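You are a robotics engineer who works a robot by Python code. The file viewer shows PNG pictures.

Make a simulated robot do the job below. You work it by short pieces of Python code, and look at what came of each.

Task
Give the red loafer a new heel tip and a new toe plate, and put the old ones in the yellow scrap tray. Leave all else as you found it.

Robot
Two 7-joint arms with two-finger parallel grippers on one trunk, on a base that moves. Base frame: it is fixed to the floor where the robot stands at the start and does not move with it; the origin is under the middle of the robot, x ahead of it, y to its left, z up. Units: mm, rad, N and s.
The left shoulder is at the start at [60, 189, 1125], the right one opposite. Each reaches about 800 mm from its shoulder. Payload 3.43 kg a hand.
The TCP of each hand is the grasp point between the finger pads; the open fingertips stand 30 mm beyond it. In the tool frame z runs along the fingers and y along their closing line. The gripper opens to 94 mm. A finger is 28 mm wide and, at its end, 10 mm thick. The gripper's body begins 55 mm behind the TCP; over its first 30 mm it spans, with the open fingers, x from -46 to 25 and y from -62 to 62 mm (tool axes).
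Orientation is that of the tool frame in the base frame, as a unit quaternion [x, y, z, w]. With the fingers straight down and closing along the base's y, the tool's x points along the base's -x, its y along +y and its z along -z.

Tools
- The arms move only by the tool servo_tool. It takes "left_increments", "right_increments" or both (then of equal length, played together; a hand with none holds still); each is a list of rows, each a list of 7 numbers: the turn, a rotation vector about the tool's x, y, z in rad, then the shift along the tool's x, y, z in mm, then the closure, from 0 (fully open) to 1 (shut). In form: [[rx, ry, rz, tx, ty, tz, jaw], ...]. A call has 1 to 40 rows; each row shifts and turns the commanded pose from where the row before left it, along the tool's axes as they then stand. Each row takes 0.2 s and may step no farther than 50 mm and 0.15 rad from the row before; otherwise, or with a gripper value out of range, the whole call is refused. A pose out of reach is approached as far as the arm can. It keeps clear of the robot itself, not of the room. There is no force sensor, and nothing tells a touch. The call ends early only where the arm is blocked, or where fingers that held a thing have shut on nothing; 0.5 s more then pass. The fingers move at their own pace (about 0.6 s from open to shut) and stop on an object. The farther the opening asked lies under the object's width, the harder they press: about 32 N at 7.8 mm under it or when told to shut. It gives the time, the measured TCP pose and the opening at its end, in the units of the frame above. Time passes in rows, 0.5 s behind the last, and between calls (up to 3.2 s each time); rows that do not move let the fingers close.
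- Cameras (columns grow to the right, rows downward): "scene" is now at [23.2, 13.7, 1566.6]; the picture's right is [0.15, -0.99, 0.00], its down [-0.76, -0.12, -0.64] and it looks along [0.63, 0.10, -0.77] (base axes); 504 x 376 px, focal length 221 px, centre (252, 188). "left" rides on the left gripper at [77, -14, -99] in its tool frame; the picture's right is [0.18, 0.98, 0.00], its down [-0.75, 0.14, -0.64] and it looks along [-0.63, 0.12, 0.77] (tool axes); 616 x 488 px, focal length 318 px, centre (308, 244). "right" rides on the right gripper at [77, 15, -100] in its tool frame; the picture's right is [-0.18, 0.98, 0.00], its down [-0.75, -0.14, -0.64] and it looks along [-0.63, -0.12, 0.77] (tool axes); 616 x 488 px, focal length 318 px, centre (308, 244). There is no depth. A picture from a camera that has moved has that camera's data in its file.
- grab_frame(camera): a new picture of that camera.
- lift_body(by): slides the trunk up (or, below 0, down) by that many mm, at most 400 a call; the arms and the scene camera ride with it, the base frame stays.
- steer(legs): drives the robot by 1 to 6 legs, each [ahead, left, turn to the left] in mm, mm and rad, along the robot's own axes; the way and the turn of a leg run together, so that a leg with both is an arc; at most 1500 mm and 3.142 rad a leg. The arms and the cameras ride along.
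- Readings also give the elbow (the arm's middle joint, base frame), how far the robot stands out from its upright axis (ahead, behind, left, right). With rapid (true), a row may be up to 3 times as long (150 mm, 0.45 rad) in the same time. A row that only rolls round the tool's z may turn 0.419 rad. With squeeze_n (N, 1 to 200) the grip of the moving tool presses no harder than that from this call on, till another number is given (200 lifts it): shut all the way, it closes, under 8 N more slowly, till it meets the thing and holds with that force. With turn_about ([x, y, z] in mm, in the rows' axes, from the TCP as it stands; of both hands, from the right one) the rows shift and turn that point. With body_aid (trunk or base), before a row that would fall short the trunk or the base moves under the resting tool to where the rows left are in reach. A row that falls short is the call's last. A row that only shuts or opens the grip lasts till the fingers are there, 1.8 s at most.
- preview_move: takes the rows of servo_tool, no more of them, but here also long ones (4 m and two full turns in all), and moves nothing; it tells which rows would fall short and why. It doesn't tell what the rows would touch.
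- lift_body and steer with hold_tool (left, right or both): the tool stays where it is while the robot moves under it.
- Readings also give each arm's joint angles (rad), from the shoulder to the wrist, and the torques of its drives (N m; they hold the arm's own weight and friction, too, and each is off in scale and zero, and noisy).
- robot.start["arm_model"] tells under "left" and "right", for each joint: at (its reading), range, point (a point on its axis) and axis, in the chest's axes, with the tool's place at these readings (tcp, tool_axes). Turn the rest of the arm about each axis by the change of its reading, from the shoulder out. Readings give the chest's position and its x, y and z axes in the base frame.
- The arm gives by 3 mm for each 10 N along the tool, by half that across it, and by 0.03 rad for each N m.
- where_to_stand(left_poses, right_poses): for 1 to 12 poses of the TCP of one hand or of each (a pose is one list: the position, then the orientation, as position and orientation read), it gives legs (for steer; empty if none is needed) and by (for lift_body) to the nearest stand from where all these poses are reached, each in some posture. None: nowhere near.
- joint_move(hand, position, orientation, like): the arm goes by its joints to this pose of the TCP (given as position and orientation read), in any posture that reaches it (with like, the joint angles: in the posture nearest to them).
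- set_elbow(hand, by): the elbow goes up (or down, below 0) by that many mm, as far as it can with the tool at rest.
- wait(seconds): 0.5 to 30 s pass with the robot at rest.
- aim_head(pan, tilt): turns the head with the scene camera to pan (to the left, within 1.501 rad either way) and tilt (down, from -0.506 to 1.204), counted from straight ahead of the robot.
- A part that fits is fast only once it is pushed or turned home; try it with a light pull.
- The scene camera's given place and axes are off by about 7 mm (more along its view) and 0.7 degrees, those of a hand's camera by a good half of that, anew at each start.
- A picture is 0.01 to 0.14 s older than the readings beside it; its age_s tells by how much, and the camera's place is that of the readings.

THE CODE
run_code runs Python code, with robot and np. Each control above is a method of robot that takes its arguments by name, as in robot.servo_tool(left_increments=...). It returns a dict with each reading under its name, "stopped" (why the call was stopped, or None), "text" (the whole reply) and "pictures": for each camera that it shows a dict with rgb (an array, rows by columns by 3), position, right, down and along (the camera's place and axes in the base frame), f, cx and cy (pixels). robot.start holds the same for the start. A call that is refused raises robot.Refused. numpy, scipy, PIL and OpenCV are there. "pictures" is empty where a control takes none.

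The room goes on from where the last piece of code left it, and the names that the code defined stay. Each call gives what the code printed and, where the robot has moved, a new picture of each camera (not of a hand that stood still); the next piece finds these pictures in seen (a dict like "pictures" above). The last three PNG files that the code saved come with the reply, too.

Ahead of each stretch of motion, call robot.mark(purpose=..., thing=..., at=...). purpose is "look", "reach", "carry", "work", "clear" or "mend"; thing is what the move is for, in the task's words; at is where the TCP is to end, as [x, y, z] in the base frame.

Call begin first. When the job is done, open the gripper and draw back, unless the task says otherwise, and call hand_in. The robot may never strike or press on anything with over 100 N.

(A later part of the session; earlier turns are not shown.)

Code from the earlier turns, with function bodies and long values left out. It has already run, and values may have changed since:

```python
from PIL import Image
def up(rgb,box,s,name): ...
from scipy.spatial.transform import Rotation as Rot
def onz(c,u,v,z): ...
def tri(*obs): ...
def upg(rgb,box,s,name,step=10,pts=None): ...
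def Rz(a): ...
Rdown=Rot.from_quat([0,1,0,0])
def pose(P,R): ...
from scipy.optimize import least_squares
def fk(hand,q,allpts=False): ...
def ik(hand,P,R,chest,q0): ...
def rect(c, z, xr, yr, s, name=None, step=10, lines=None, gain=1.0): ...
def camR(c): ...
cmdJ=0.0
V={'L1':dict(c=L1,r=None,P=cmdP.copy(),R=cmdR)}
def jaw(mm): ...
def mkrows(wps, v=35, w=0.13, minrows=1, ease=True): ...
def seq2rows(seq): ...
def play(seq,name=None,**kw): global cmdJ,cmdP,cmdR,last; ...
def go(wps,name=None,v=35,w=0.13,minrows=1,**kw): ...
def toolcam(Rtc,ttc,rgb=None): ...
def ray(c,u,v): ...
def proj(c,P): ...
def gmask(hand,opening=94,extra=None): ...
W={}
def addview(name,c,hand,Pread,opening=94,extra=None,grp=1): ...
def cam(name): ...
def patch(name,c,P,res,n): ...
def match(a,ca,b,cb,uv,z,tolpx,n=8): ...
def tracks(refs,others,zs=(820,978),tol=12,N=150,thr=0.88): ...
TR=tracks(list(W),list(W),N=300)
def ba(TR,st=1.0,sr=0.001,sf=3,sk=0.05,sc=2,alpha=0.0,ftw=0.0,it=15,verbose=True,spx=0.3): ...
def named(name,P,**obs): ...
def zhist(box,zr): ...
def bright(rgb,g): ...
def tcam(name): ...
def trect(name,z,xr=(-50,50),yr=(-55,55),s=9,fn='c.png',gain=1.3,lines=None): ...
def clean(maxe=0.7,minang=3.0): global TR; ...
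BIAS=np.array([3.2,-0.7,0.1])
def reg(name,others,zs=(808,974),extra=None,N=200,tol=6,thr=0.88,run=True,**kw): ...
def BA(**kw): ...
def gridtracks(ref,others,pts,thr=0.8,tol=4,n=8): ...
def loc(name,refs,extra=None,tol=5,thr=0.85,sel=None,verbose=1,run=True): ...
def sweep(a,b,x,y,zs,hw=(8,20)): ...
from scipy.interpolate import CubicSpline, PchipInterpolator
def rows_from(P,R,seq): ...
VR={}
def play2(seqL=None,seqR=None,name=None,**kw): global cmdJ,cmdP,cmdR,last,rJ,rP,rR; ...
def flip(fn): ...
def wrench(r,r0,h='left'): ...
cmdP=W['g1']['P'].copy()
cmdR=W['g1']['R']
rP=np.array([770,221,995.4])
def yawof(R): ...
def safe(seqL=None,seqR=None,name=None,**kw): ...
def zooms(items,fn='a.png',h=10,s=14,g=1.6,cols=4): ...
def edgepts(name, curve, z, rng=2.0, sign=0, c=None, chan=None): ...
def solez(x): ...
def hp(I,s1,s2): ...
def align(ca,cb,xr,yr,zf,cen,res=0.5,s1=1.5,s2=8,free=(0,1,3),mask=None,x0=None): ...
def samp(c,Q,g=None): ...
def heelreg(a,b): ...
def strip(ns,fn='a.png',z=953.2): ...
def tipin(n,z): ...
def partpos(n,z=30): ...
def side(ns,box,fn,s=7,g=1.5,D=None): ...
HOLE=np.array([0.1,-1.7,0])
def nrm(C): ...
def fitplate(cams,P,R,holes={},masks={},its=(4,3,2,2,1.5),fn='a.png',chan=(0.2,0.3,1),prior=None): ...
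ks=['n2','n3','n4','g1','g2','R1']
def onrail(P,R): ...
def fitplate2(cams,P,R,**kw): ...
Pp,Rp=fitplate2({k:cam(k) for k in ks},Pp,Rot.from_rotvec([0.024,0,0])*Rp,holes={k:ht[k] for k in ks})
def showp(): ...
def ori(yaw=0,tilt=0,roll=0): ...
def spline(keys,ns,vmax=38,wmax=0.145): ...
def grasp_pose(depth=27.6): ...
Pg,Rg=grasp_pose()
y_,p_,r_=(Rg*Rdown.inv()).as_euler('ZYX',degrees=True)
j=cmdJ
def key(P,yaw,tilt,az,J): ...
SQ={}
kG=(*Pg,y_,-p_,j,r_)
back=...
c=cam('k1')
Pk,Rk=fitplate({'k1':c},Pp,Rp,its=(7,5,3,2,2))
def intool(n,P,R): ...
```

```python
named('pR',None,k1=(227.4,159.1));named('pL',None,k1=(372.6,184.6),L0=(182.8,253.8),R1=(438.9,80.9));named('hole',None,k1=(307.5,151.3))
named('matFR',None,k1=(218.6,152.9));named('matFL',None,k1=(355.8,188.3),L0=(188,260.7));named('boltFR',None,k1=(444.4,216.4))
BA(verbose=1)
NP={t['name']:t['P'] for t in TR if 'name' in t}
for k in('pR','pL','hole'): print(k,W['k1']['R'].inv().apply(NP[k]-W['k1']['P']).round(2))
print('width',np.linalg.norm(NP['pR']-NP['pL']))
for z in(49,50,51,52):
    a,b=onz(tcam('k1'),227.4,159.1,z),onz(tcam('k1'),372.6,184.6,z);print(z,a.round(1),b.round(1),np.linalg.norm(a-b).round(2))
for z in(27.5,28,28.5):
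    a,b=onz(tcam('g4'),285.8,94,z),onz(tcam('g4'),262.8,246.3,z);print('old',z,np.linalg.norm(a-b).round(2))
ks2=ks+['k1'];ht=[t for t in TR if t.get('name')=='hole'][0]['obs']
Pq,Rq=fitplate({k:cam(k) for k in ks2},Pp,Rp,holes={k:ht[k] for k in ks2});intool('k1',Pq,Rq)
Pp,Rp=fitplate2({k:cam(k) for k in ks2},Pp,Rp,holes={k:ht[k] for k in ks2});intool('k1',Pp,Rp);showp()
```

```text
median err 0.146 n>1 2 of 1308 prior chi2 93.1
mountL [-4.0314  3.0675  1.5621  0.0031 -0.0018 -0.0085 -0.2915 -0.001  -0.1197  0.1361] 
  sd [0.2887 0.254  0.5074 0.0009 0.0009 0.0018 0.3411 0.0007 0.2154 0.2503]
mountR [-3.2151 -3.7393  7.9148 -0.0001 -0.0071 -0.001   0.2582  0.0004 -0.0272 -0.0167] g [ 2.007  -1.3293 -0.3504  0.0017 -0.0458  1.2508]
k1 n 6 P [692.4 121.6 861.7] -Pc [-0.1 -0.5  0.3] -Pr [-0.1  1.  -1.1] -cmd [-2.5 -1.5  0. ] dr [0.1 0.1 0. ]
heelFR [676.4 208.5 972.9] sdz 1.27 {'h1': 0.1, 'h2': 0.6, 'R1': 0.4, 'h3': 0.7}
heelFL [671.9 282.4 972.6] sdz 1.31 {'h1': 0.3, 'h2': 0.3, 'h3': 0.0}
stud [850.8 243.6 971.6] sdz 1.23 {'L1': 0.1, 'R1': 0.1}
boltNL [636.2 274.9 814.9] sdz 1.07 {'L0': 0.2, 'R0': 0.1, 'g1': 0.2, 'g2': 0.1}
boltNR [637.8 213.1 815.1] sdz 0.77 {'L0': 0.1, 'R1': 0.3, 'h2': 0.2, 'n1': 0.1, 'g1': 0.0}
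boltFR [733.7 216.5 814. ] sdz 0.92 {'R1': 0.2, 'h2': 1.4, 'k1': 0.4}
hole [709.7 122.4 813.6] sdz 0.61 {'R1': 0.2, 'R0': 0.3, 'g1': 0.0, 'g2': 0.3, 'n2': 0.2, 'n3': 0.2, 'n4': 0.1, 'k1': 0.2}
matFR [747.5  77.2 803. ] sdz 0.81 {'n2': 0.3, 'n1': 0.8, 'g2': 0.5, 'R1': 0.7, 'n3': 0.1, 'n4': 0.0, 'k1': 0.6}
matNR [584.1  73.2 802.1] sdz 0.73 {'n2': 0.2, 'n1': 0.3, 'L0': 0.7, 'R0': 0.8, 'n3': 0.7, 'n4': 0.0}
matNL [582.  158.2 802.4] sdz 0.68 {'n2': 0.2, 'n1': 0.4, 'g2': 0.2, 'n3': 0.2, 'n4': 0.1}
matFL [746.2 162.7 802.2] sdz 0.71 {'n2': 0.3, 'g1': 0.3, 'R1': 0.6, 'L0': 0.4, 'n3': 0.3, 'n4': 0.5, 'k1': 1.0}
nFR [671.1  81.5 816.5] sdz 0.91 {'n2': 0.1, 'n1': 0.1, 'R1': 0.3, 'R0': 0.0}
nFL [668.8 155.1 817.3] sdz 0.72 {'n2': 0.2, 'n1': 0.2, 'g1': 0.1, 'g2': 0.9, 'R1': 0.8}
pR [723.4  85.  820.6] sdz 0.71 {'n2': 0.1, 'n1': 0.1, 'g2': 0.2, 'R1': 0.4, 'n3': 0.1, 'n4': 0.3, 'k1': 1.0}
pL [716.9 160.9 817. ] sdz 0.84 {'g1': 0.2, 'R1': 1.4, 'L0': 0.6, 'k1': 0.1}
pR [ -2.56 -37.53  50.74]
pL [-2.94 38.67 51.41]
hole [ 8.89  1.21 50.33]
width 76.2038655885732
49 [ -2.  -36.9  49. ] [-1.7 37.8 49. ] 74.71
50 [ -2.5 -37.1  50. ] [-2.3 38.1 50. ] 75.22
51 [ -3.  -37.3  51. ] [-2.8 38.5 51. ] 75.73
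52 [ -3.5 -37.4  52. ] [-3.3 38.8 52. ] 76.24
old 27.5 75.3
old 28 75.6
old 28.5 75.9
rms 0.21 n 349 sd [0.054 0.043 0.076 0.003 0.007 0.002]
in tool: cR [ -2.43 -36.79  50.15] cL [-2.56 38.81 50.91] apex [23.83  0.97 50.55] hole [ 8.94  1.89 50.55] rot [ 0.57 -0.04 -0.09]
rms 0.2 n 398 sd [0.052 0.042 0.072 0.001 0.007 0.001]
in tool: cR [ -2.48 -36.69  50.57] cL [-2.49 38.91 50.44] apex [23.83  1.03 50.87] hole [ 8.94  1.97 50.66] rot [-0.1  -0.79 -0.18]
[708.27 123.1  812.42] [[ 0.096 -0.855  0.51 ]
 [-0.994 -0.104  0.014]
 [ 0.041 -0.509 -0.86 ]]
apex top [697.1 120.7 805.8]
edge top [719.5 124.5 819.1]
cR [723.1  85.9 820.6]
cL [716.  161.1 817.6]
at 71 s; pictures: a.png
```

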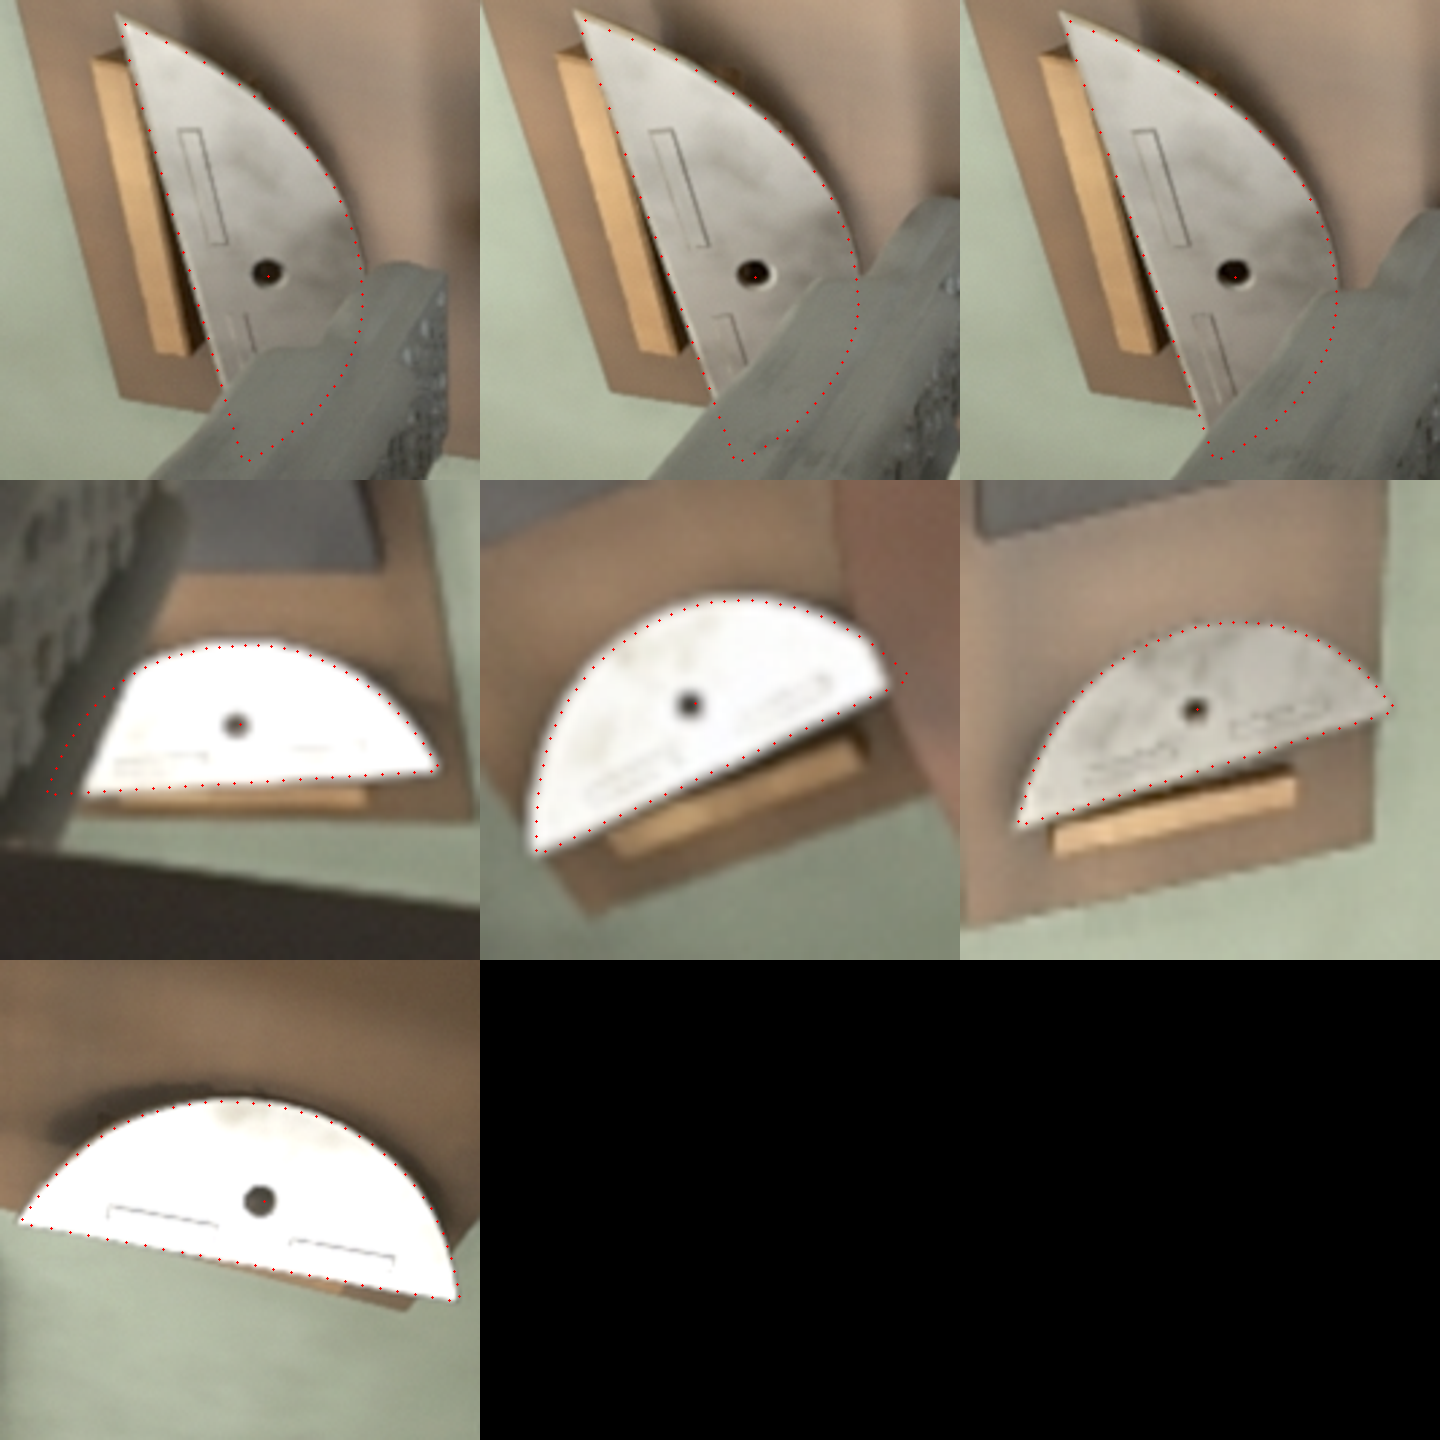

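```python
seqL=[(cmdP+cmdR.apply(np.array([-2.6,0.9,22.9])*[a,a,b]),cmdR,cmdJ) for a,b in((0.7,0.35),(1,0.7),(1,0.92),(1,1),(1,1))]
r=safe(seqL,None,'k2')
loc('k2',None,run=False)
print('move by readings',W['k1']['R'].inv().apply(W['k2']['Pr']-W['k1']['Pr']).round(1),W['k1']['R'].inv().apply(W['k2']['Pc']-W['k1']['Pc']).round(1))
def fixR(R0,w=30): return lambda P,R: np.tile((R*R0.inv()).as_rotvec()*w,60)
for n in('k1','k2'):
    Pk,Rk=fitplate({n:cam(n)},Pp,Rp,its=(6,4,3,2,2),prior=fixR(Rp,60));intool(n,Pk,Rk)
```

```text
rows 5 max step 8.2 0.0
rows 5 max step 8.2 0.0
k2 t 72.0 stop None
   left cmd [708.5 124.5 843.1] meas [704.2, 122.9, 844.5] rot err [ 0.0008  0.0009 -0.0028] open 83.8 
      q [-0.367, 0.97, 1.182, 1.03, 0.368, -0.559, 0.11] tq [-0.07, -13.81, -7.31, -0.87, -0.1, -1.07, 0.06]
   right cmd [ 705.  -65. 1075.] meas [704.2, -67.3, 1071.7] rot err [ 0.0081 -0.0049  0.0023] open 0.0 
      q [0.25, 0.405, 1.161, 1.384, -1.614, -1.052, 0.216] tq [0.25, -10.96, -8.0, -1.83, 0.13, -1.03, -0.02]
matched 0
move by readings [-4.   1.  23.2] [-3.2  0.9 22. ]
rms 0.01 n 244 sd [0.209 0.075 0.164 0.001 0.001 0.001]
in tool: cR [ -2.7  -36.8   51.11] cL [-2.71 38.8  50.98] apex [23.62  0.92 51.41] hole [ 8.72  1.86 51.2 ] rot [-0.1  -0.8  -0.18]
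rms 0.01 n 244 sd [0.177 0.073 0.128 0.001 0.001 0.001]
in tool: cR [  0.26 -37.92  29.12] cL [ 0.17 37.68 29.2 ] apex [26.53 -0.18 29.59] hole [11.64  0.76 29.35] rot [ 0.07 -0.95 -0.12]
at 72 s; pictures: scene, left, a.png
```

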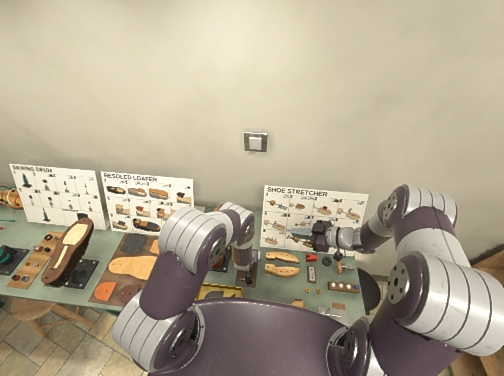

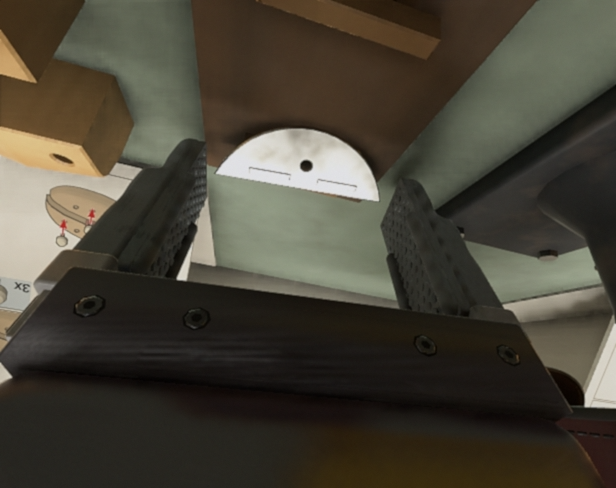

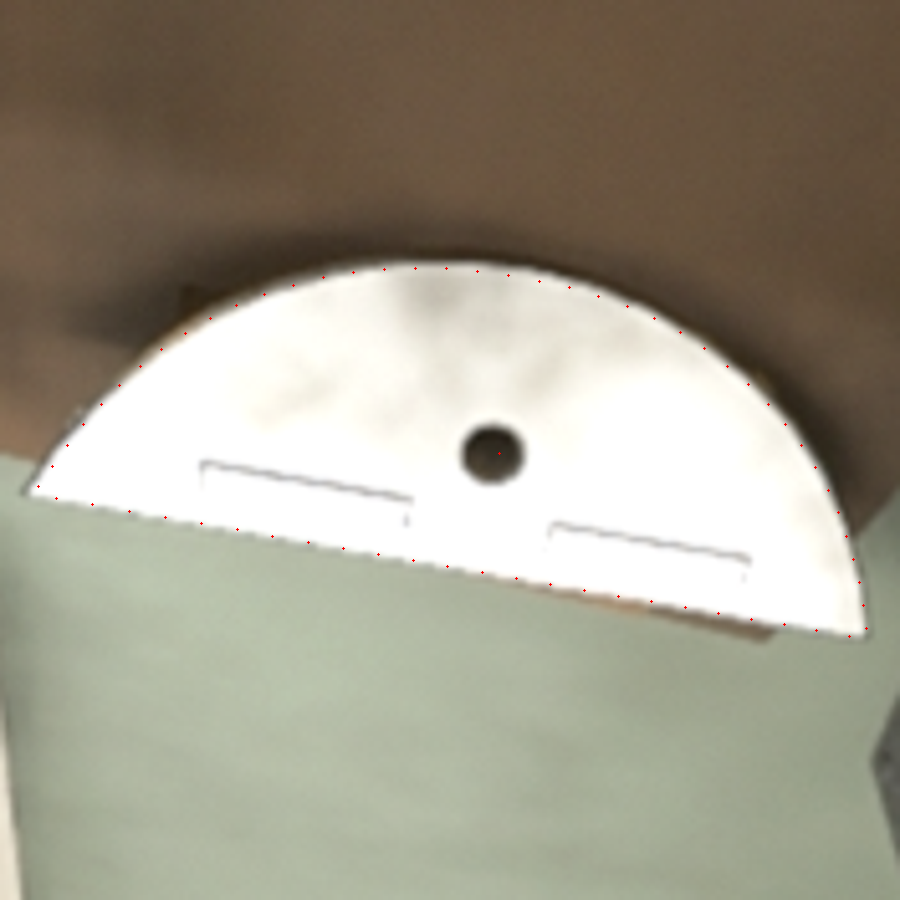

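```python
P=cmdP+cmdR.apply([0,0,1.35])
r=play2([(P,cmdR,cmdJ),(P,cmdR,jaw(80)),(P,cmdR,jaw(80)),(P,cmdR,jaw(76.5)),(P,cmdR,jaw(73)),(P,cmdR,jaw(69)),(P,cmdR,jaw(69))],None,'k3')
loc('k3',None,run=False);W['k3']['mask'][:]=255
Pk,Rk=fitplate({'k3':cam('k3')},Pp,Rp,its=(6,4,3,2,2),prior=fixR(Rp,60));intool('k3',Pk,Rk)
Pk,Rk=fitplate({'k3':cam('k3')},Pk,Rk,its=(3,2,2));intool('k3',Pk,Rk)
upg(bright(V['k3']['c']['rgb'],1.5),(185,110,415,240),5.5,'b.png')
```

```text
rows 7 max step 1.3 0.0
k3 t 73.7 stop None
   left cmd [709.1 124.6 841.9] meas [705.6, 123.5, 841.7] rot err [ 0.0023 -0.0009 -0.0004] open 75.3 
      q [-0.368, 0.979, 1.175, 1.023, 0.375, -0.557, 0.103] tq [-0.56, -13.44, -7.79, -0.87, -0.06, -0.97, 0.08]
   right cmd [ 705.  -65. 1075.] meas [704.2, -67.3, 1071.7] rot err [ 0.0081 -0.0049  0.0023] open 0.0 
      q [0.25, 0.407, 1.161, 1.384, -1.614, -1.052, 0.216] tq [0.37, -11.32, -7.74, -1.72, 0.15, -1.0, -0.03]
matched 0
rms 0.02 n 244 sd [0.177 0.077 0.14  0.001 0.001 0.001]
in tool: cR [  0.82 -36.87  27.9 ] cL [ 0.77 38.73 27.96] apex [27.12  0.86 28.26] hole [12.22  1.8  28.08] rot [ 0.05 -0.71 -0.15]
rms 0.21 n 64 sd [0.354 0.115 0.283 0.007 0.011 0.012]
in tool: cR [  1.24 -36.87  26.65] cL [ 0.6  38.7  28.87] apex [27.25  1.05 27.82] hole [12.34  1.87 27.81] rot [ 1.68 -0.13  0.29]
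at 74 s; pictures: scene, left, a.png, b.png
```

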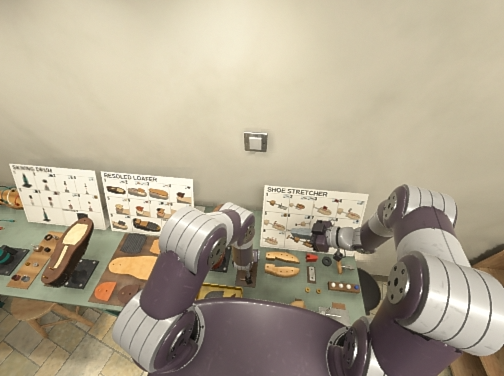

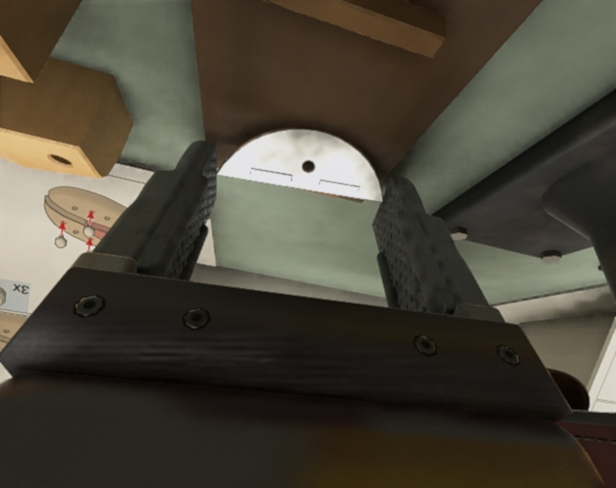

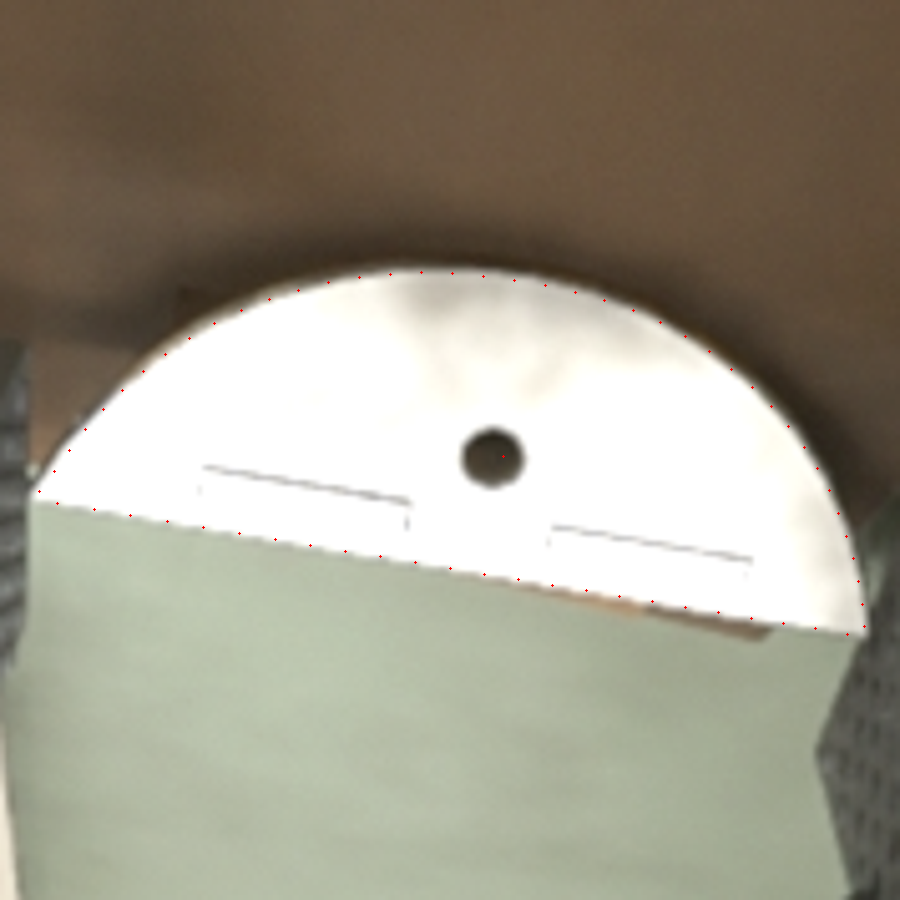

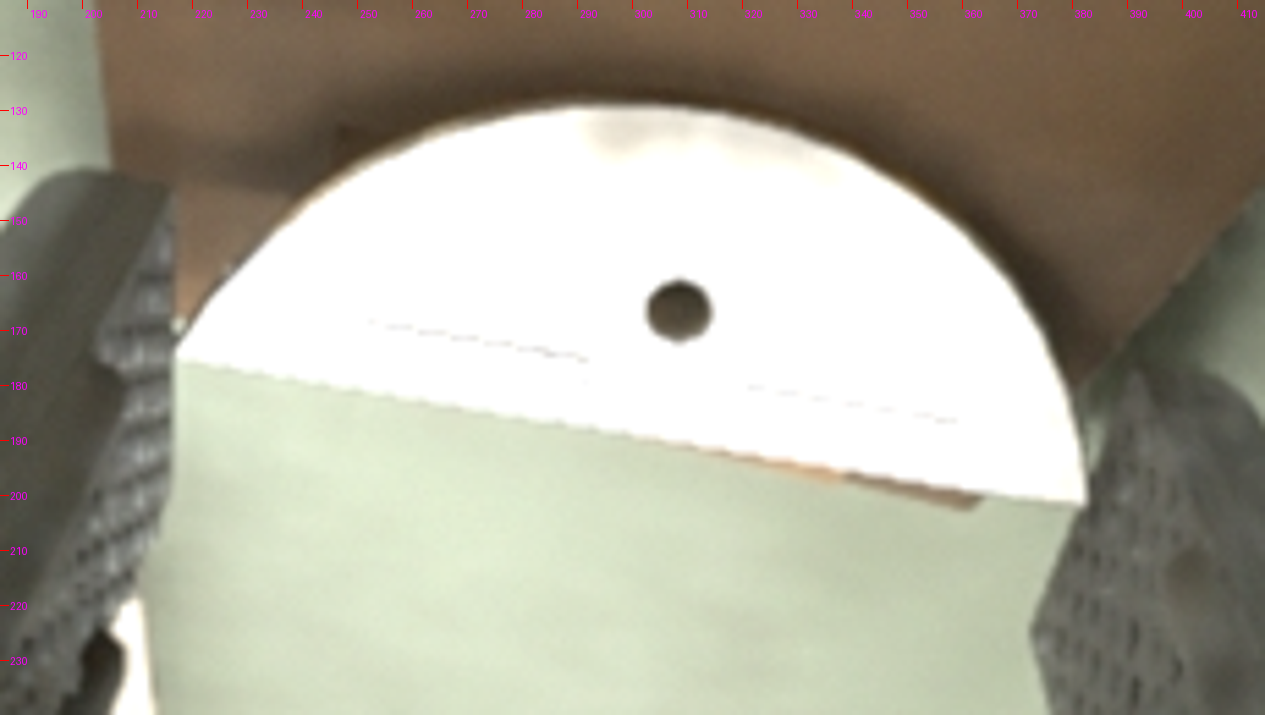

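```python
robot.mark(purpose="carry",thing="new toe plate onto the red loafer's toe",at=[840,244,999])
j=jaw(66)
d=np.array([-0.3,0,1.0])
r=safe([(cmdP+d*s,cmdR,j) for s in (2,7,14,20)],None,'k4')
loc('k4',None,run=False);W['k4']['mask'][:]=255
Pt,Rt=intool('k3',*fitplate({'k3':cam('k3')},Pk,Rp,its=(3,2,2),prior=fixR(Rp,60)))
def plate_in_hand(n,prior=None,fn='a.png'):
    P,R=fitplate({'x':tcam(n)},Pt,Rt,its=(4,3,2,2),prior=prior,fn=fn)
    print(n,'cR',(P+R.apply((38.8,-13,0))).round(2),'cL',(P+R.apply((-36.8,-13.25,0))).round(2),'apex',(P+R.apply((1,13.2,0))).round(2),'hole',(P+R.apply(HOLE)).round(2),'rot',np.degrees((R*Rz(90)).as_rotvec()).round(2));return P,R
plate_in_hand('k3');plate_in_hand('k4')
```

```text
rows 4 max step 7.3 0.0
rows 4 max step 7.3 0.0
k4 t 74.9 stop None
   left cmd [703.1 124.6 861.9] meas [699.1, 122.7, 863.9] rot err [ 0.0052  0.0011 -0.0037] open 75.2 
      q [-0.38, 0.88, 1.21, 1.103, 0.379, -0.569, 0.112] tq [-0.81, -12.75, -7.91, -1.06, 0.0, -0.9, 0.03]
   right cmd [ 705.  -65. 1075.] meas [704.1, -67.3, 1071.7] rot err [ 0.0081 -0.0049  0.0023] open 0.0 
      q [0.25, 0.407, 1.159, 1.384, -1.614, -1.052, 0.216] tq [0.0, -11.79, -7.46, -1.87, 0.17, -0.96, 0.02]
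matched 1
rms 0.02 n 244 sd [0.177 0.077 0.14  0.001 0.001 0.001]
in tool: cR [  0.81 -36.86  27.92] cL [ 0.76 38.74 27.98] apex [27.11  0.87 28.28] hole [12.21  1.81 28.09] rot [ 0.05 -0.71 -0.15]
rms 0.21 n 64 sd [0.167 0.118 0.422 0.011 0.011 0.007]
k3 cR [  1.26 -36.87  26.59] cL [ 0.6  38.69 28.89] apex [27.26  1.05 27.79] hole [12.35  1.87 27.79] rot [ 1.74 -0.11  0.31]
rms 0.2 n 64 sd [0.16  0.12  0.402 0.012 0.011 0.007]
k4 cR [  1.07 -36.89  26.82] cL [ 0.54 38.68 29.07] apex [27.13  0.98 28.16] hole [12.23  1.83 28.07] rot [ 1.71 -0.47  0.2 ]
at 75 s; pictures: scene, left, a.png
```

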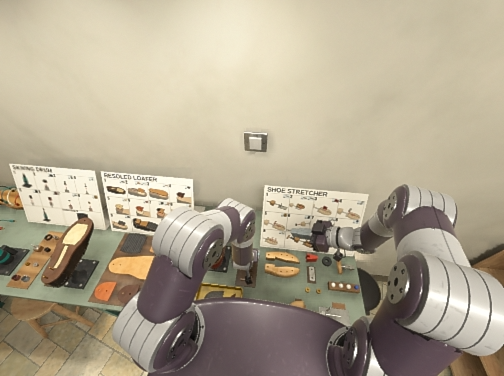

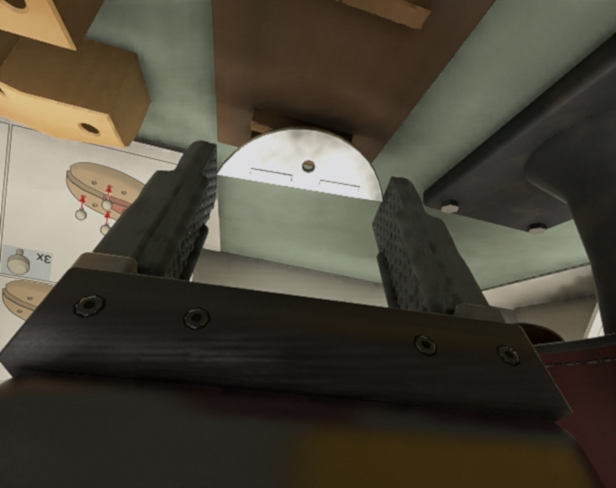

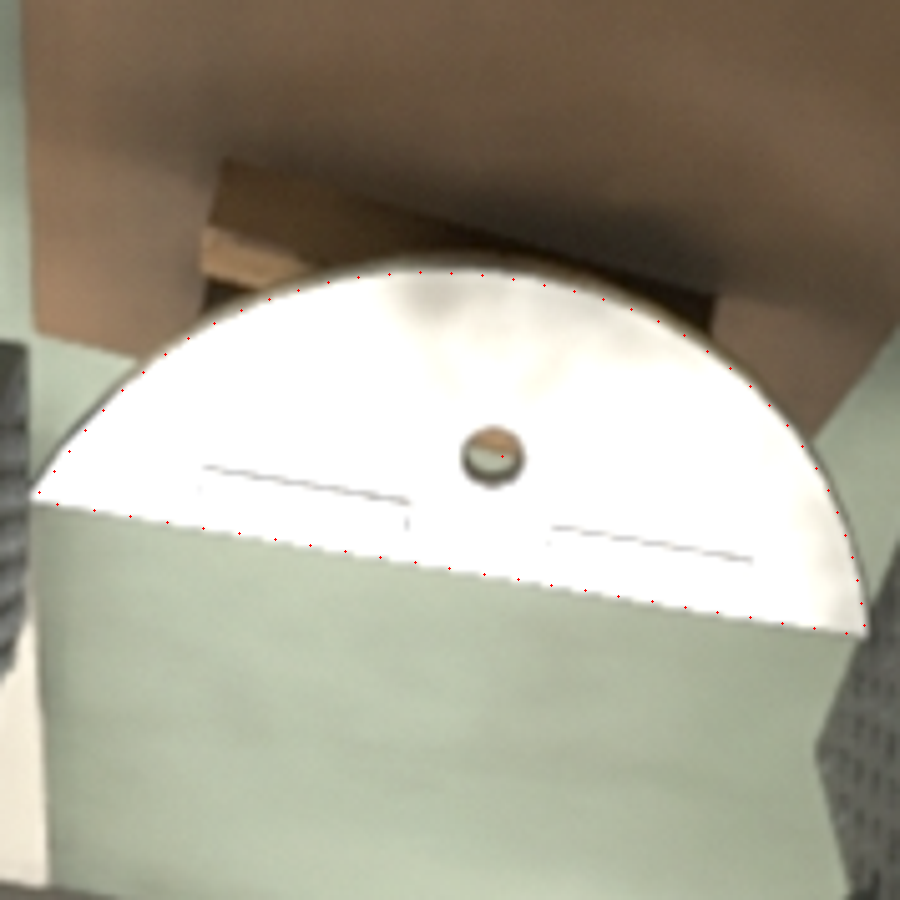

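```python
k0=(*cmdP,y_,-p_,j,r_)
opts=[([k0,key((700,123,930),-12,19,-15,j),key((740,125,1010),-70,3,-15,j),key((806,120,1040),-178,0,0,j)],[4,7,13]),
      ([k0,key((705,123,935),-12,22,-14,j),key((760,123,1015),-75,12,-14,j),key((806,120,1040),-178,0,0,j)],[4,8,13])]
SS=[]
for K,ns in opts:
    S=spline(K,ns,wmax=0.149);SS.append(S);print(robot.preview_move(left_increments=rows_from(cmdP,cmdR,S+[(np.array((840,119,1000)),ori(-178),j)]))['text'])
    print([(s[0]+s[1].apply([77,-14,-100])).round(0).tolist() for s in S[::3]])
```

```text
rows 30 max step 52.5 0.148
left hand would fall short: row 10, 12, 13, 14, 15, 16, 17, 18, 19, 20, 21, 22, 23, 24, 25, 26, 27, 28, 29, 30 (row 10: the arm can't take that pose from this posture; short by 3.0 mm and 0.035 rad; another posture of the arm reaches the last pose; with body_aid the robot looks for a place from which the rows are in reach)
[[588.0, 106.0, 924.0], [592.0, 126.0, 985.0], [609.0, 151.0, 1034.0], [648.0, 175.0, 1079.0], [692.0, 192.0, 1106.0], [736.0, 204.0, 1116.0], [787.0, 202.0, 1125.0], [833.0, 184.0, 1131.0], [864.0, 160.0, 1136.0], [880.0, 140.0, 1139.0]]
rows 30 max step 52.5 0.148
every row is in reach
[[589.0, 106.0, 925.0], [594.0, 128.0, 988.0], [612.0, 152.0, 1034.0], [651.0, 174.0, 1072.0], [695.0, 193.0, 1098.0], [739.0, 208.0, 1110.0], [791.0, 208.0, 1121.0], [837.0, 190.0, 1129.0], [867.0, 163.0, 1135.0], [881.0, 141.0, 1139.0]]
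at 75 s; pictures: scene
```

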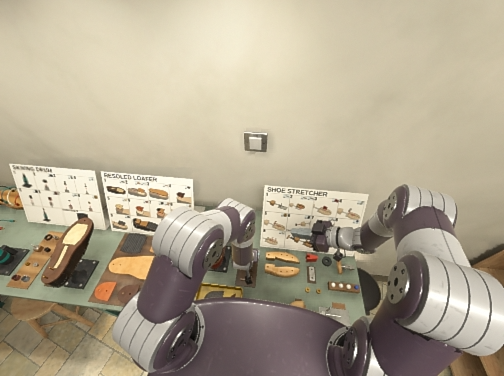

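```python
r=safe(SS[1],None,'k5')
plate_in_hand('k5')
if r['stopped'] is None and r['left_opening']>73:
    r=robot.steer(legs=[[0,125,0]]);last=r;print(r['text'])
```

```text
rows 29 max step 18.7 0.148
rows 29 max step 18.7 0.148
k5 t 82.4 stop None
   left cmd [ 806.  120. 1040.] meas [802.1, 119.3, 1041.5] rot err [ 0.006   0.0001 -0.0009] open 75.2 
      q [-0.218, 0.787, 0.499, 1.23, -0.007, 0.627, -2.885] tq [0.34, -17.84, -13.53, -3.12, -0.08, -0.17, -0.01]
   right cmd [ 705.  -65. 1075.] meas [704.3, -67.3, 1071.7] rot err [ 0.0081 -0.0049  0.0023] open 0.0 
      q [0.25, 0.412, 1.162, 1.381, -1.613, -1.052, 0.211] tq [0.45, -11.42, -7.52, -1.77, 0.12, -1.05, -0.01]
rms 0.19 n 61 sd [0.122 0.17  0.304 0.015 0.009 0.009]
k5 cR [  0.97 -37.2   27.48] cL [ 0.76 38.39 28.67] apex [27.18  0.57 28.79] hole [12.28  1.49 28.4 ] rot [ 0.91 -1.55 -0.04]
t: 84.2
left_position: [801.1, 246.6, 1041.0]
left_orientation: [1.0, 0.018, 0.0, -0.002]
left_opening: 75.2
left_joint angles: [-0.218, 0.787, 0.499, 1.23, -0.007, 0.627, -2.885]
left_joint torques: [-0.76, -16.83, -13.91, -3.49, -0.12, -0.12, 0.13]
left_elbow: [618.1, 287.6, 1448.2]
right_position: [703.9, 61.4, 1071.2]
right_orientation: [-0.509, 0.698, 0.296, 0.407]
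right_opening: 0.0
right_joint angles: [0.25, 0.412, 1.162, 1.381, -1.613, -1.052, 0.211]
right_joint torques: [0.53, -11.29, -7.73, -1.7, 0.14, -1.04, -0.02]
right_elbow: [567.7, -87.5, 1433.5]
trunk travel left (down, up): [-895.0, 95.0]
robot x, y, heading: [285.3, 159.2, 0.004]
stands out: [616.0, 250.0, 267.0, 320.0]
chest position: [292.4, 154.9, 1323.0]
chest axes: [[1.0, 0.0015, -0.002], [-0.0015, 1.0, 0.0001], [0.002, -0.0001, 1.0]]
head pan, tilt: [0.155, 0.876]
at 84 s; pictures: scene, right, left, a.png
```

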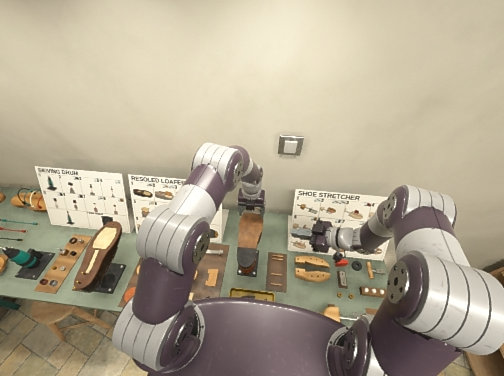

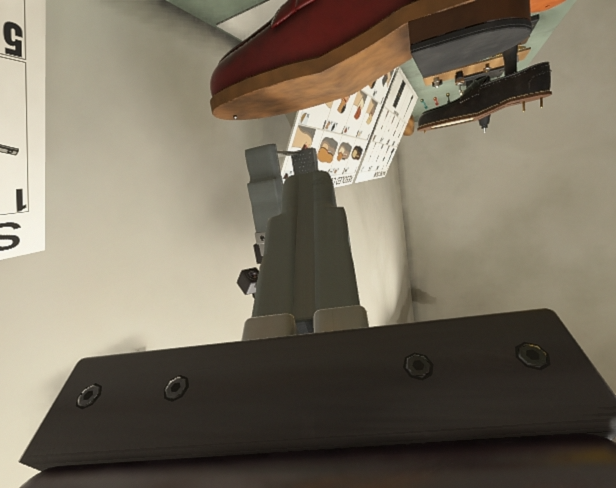

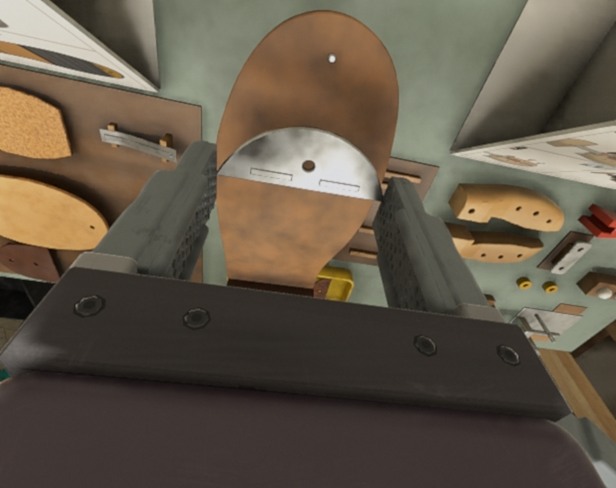

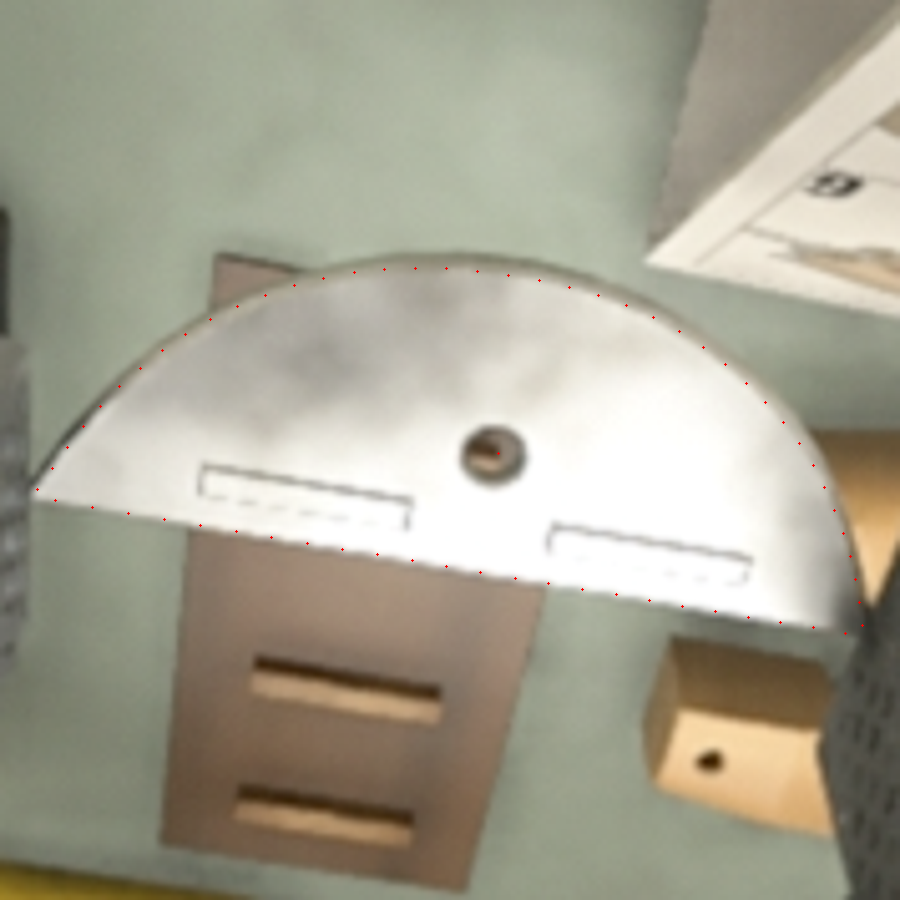

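```python
cmdP=cmdP+[0,125,0]; rP=rP+[0,125,0]
V['k6']=dict(c=seen['left'],r=last,P=cmdP.copy(),R=cmdR);VR['k6']=dict(c=seen['right'])
PLM=[(210,170),(250,130),(310,120),(360,140),(390,205),(210,182)]
for t in TR:
    if 'name' not in t and 580<t['P'][0]<740 and 78<t['P'][1]<160: t['gone']=True
loc('k6',None,extra=PLM,run=False,tol=7);W['k6']['loose']=4.0
BA(verbose=False);clean();BA(verbose=False);w=W['k6']
print(w['P'].round(2),(w['P']-w['Pc']).round(1),(w['P']-w['Pr']).round(1),(w['P']-cmdP).round(1),(w['R']*Rdown.inv()).as_euler('zyx',degrees=True).round(2),sum('k6' in t['obs'] for t in TR))
def pair(ns,z,xr,yr,s,fn,lines=None,gain=1.4):
    ims=[rect(cam(n) if isinstance(n,str) else n,z,xr,yr,s,gain=gain,lines=lines) for n in ns];w,h=ims[0].size
    S=Image.new('RGB',(w*len(ims),h));[S.paste(im,(w*i,0)) for i,im in enumerate(ims)];S.save(fn)
pair(('k6','g3'),969,(790,880),(195,295),7.5,'a.png')
zooms([('k6',332,58.5),('k6',308.5,166.3),('k5',308.5,166.3),('k3',308.5,166.3)],fn='b.png',g=1.0)
msk=lambda X,Y:(np.abs(Y-244)<32)
for a in('g3','L1'): print(a,align(cam(a),cam('k6'),(808,836),(205,285),lambda x:969,(851,244),s1=1.5,s2=8,mask=msk))
upg(bright(VR['k6']['c']['rgb'],1.2),(200,95,330,185),9,'c.png')
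```

```text
matched 25
kept 318 of 318
[ 803.53  247.54 1041.25] [-1.  -0.3 -1.1] [-0.8  1.6  0.1] [-2.5  2.5  1.2] [-177.83    0.01    0.18] 24
g3 (array([-2.29,  1.83,  2.3 ]), 0.078)
L1 (array([-2.96, -0.63, -2.08]), 0.035)
at 84 s; pictures: a.png, b.png, c.png
```

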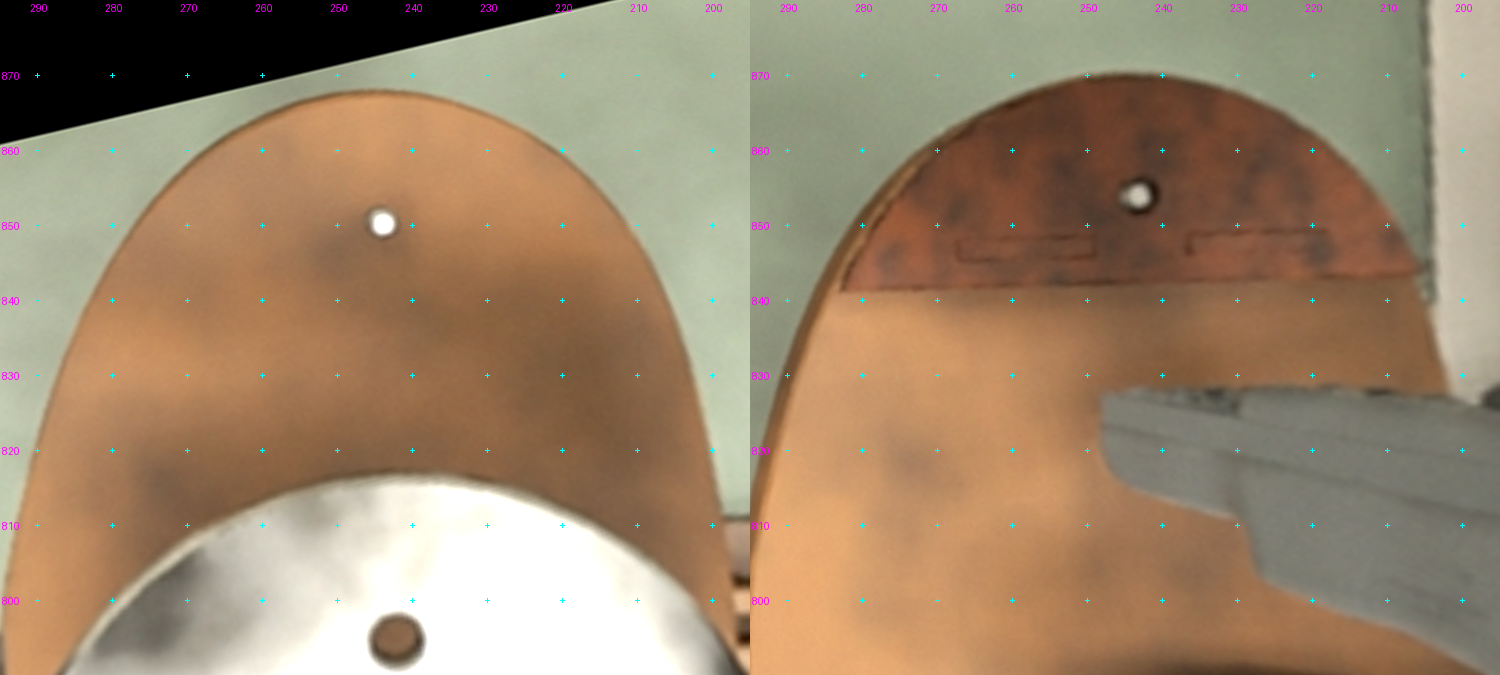

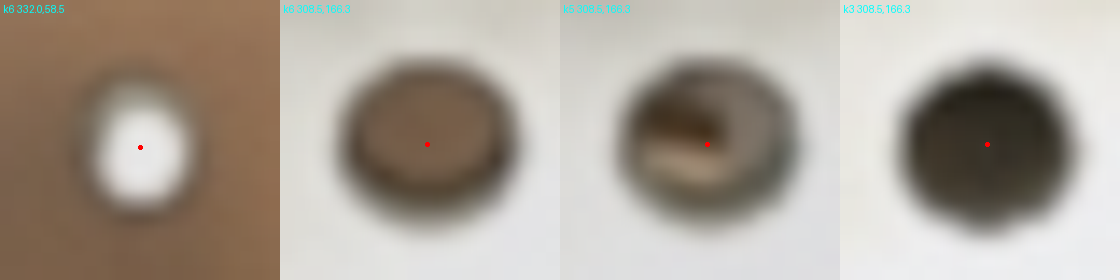

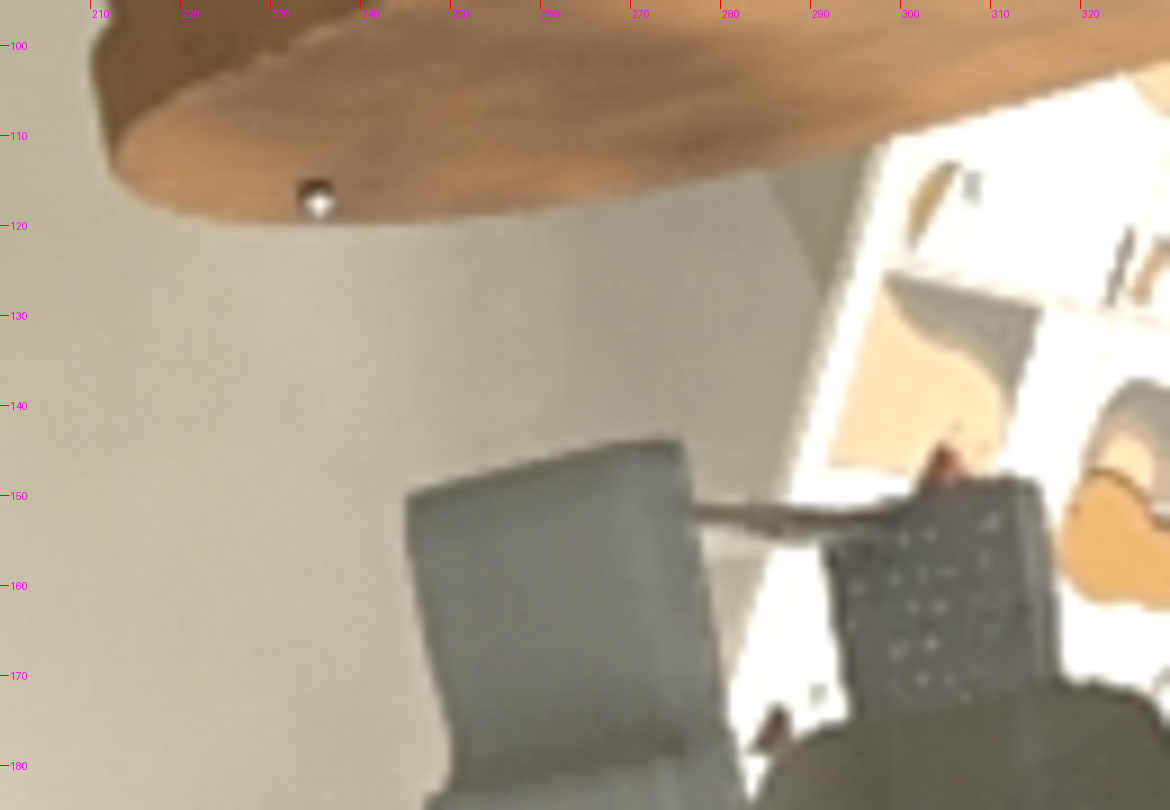

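```python
STUD=onz(cam('k6'),332,58.9,971.6);Hh=onz(tcam('k6'),308.5,166.4,27.8);print(STUD,Hh)
so=np.array([(815,290.7),(830,286.6),(840,282.5),(850,277),(860,268.3),(866,256.5),(868,245),(866.3,233.5),(860,220.5),(850,211.5),(840,206),(830,202.7),(815,199.3)])
tt=np.r_[0,np.cumsum(np.linalg.norm(np.diff(so,axis=0),axis=1))];SO=CubicSpline(tt,so)(np.linspace(0,tt[-1],60))
def rigid(A,B,cen):
    T=np.gradient(A,axis=0);T/=np.linalg.norm(T,axis=1)[:,None];N=np.c_[T[:,1],-T[:,0]];d=((B-A)*N).sum(1);Q=A-cen
    J=np.c_[N,np.radians(1)*(Q[:,0]*N[:,1]-Q[:,1]*N[:,0])]
    s=least_squares(lambda x:J@x-d,np.zeros(3),loss='cauchy',f_scale=0.2);return s.x.round(2),np.median(np.abs(s.fun)).round(2)
Ek=edgepts(None,SO,969,1.5,c=cam('k6'));El=edgepts(None,SO,969,2.5,c=cam('L1'))
print('L1->k6',rigid(El[:,:2],Ek[:,:2],STUD[:2]),'stud L1',onz(cam('L1'),232.2,141.8,971.6))
off=W['k6']['P']-cmdP;Rerr=W['k6']['R']*cmdR.inv()
Rgoal=Rot.from_rotvec([0,0,0])*ori(-178.55)
Pgoal=STUD-Rgoal.apply(Hh);print('seat TCP',Pgoal)
Rc=Rerr.inv()*Rgoal;Pc_=Pgoal+[0,0,7]-off
seqL=[(cmdP+(Pc_-cmdP)*np.array([a,a,b]),Rc,cmdJ) for a,b in((0.25,0.1),(0.6,0.35),(0.9,0.62),(1,0.85),(1,0.96),(1,1),(1,1))]
r=safe(seqL,None,'k7')
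def loc2(n,ref='k6'):
    v=V[n]; addview(n,v['c'],'left',np.array(v['r']['left_position'])+BIAS,v['r']['left_opening'],PLM)
    loc(n,None,extra=PLM,run=False,tol=7);W[n]['loose']=2.0
    BA(verbose=False,it=8);clean();BA(verbose=False,it=8);w=W[n]
    print(n,w['P'].round(2),(w['P']-w['Pc']).round(1),(w['P']-w['Pr']).round(1),'-cmd',(w['P']-cmdP).round(1),(w['R']*Rdown.inv()).as_euler('zyx',degrees=True).round(2),sum(n in t['obs'] for t in TR))
    print('hole - stud',(w['P']+w['R'].apply(onz(tcam('k6'),308.5,166.4,27.8))-onz(cam('k6'),332,58.9,971.6)).round(2))
loc2('k7')
pair(('k6','k7'),969,(810,880),(195,295),7.5,'a.png',lines=[Ek[:,:2]])
upg(V['k7']['c']['rgb'],(205,100,405,220),6,'b.png')
upg(bright(VR['k7']['c']['rgb'],1.2),(190,85,320,175),9,'c.png')
```

```text
[850.54971106 244.2457534  971.6       ] [12.15981244  1.05949488 27.8       ]
L1->k6 (array([-0.88,  1.68,  1.51]), np.float64(0.18)) stud L1 [851.16609198 243.46737927 971.6       ]
seat TCP [838.36698227 244.99721015 999.4       ]
rows 7 max step 15.0 0.013
rows 7 max step 15.0 0.013
k7 t 85.8 stop None
   left cmd [ 840.8  242.5 1005.2] meas [836.6, 244.4, 1006.3] rot err [0.0072 0.0042 0.0037] open 75.2 
      q [-0.206, 1.005, 0.415, 1.026, -0.007, 0.698, -2.904] tq [-0.16, -19.03, -13.72, -3.64, -0.14, -0.16, 0.04]
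   right cmd [ 705.   60. 1075.] meas [704.0, 60.3, 1072.1] rot err [ 0.0093 -0.0052  0.0055] open 0.0 
      q [0.25, 0.412, 1.162, 1.381, -1.613, -1.052, 0.211] tq [0.07, -11.38, -7.62, -1.9, 0.13, -1.03, 0.02]
matched 19
kept 318 of 318
k7 [ 838.96  244.18 1005.9 ] [0.6 0.3 0.6] [-0.8  0.5 -0.5] -cmd [-1.9  1.7  0.8] [-178.35    0.13    0.32] 19
hole - stud [ 0.31 -0.65  6.47]
at 86 s; pictures: scene, left, a.png, b.png, c.png
```

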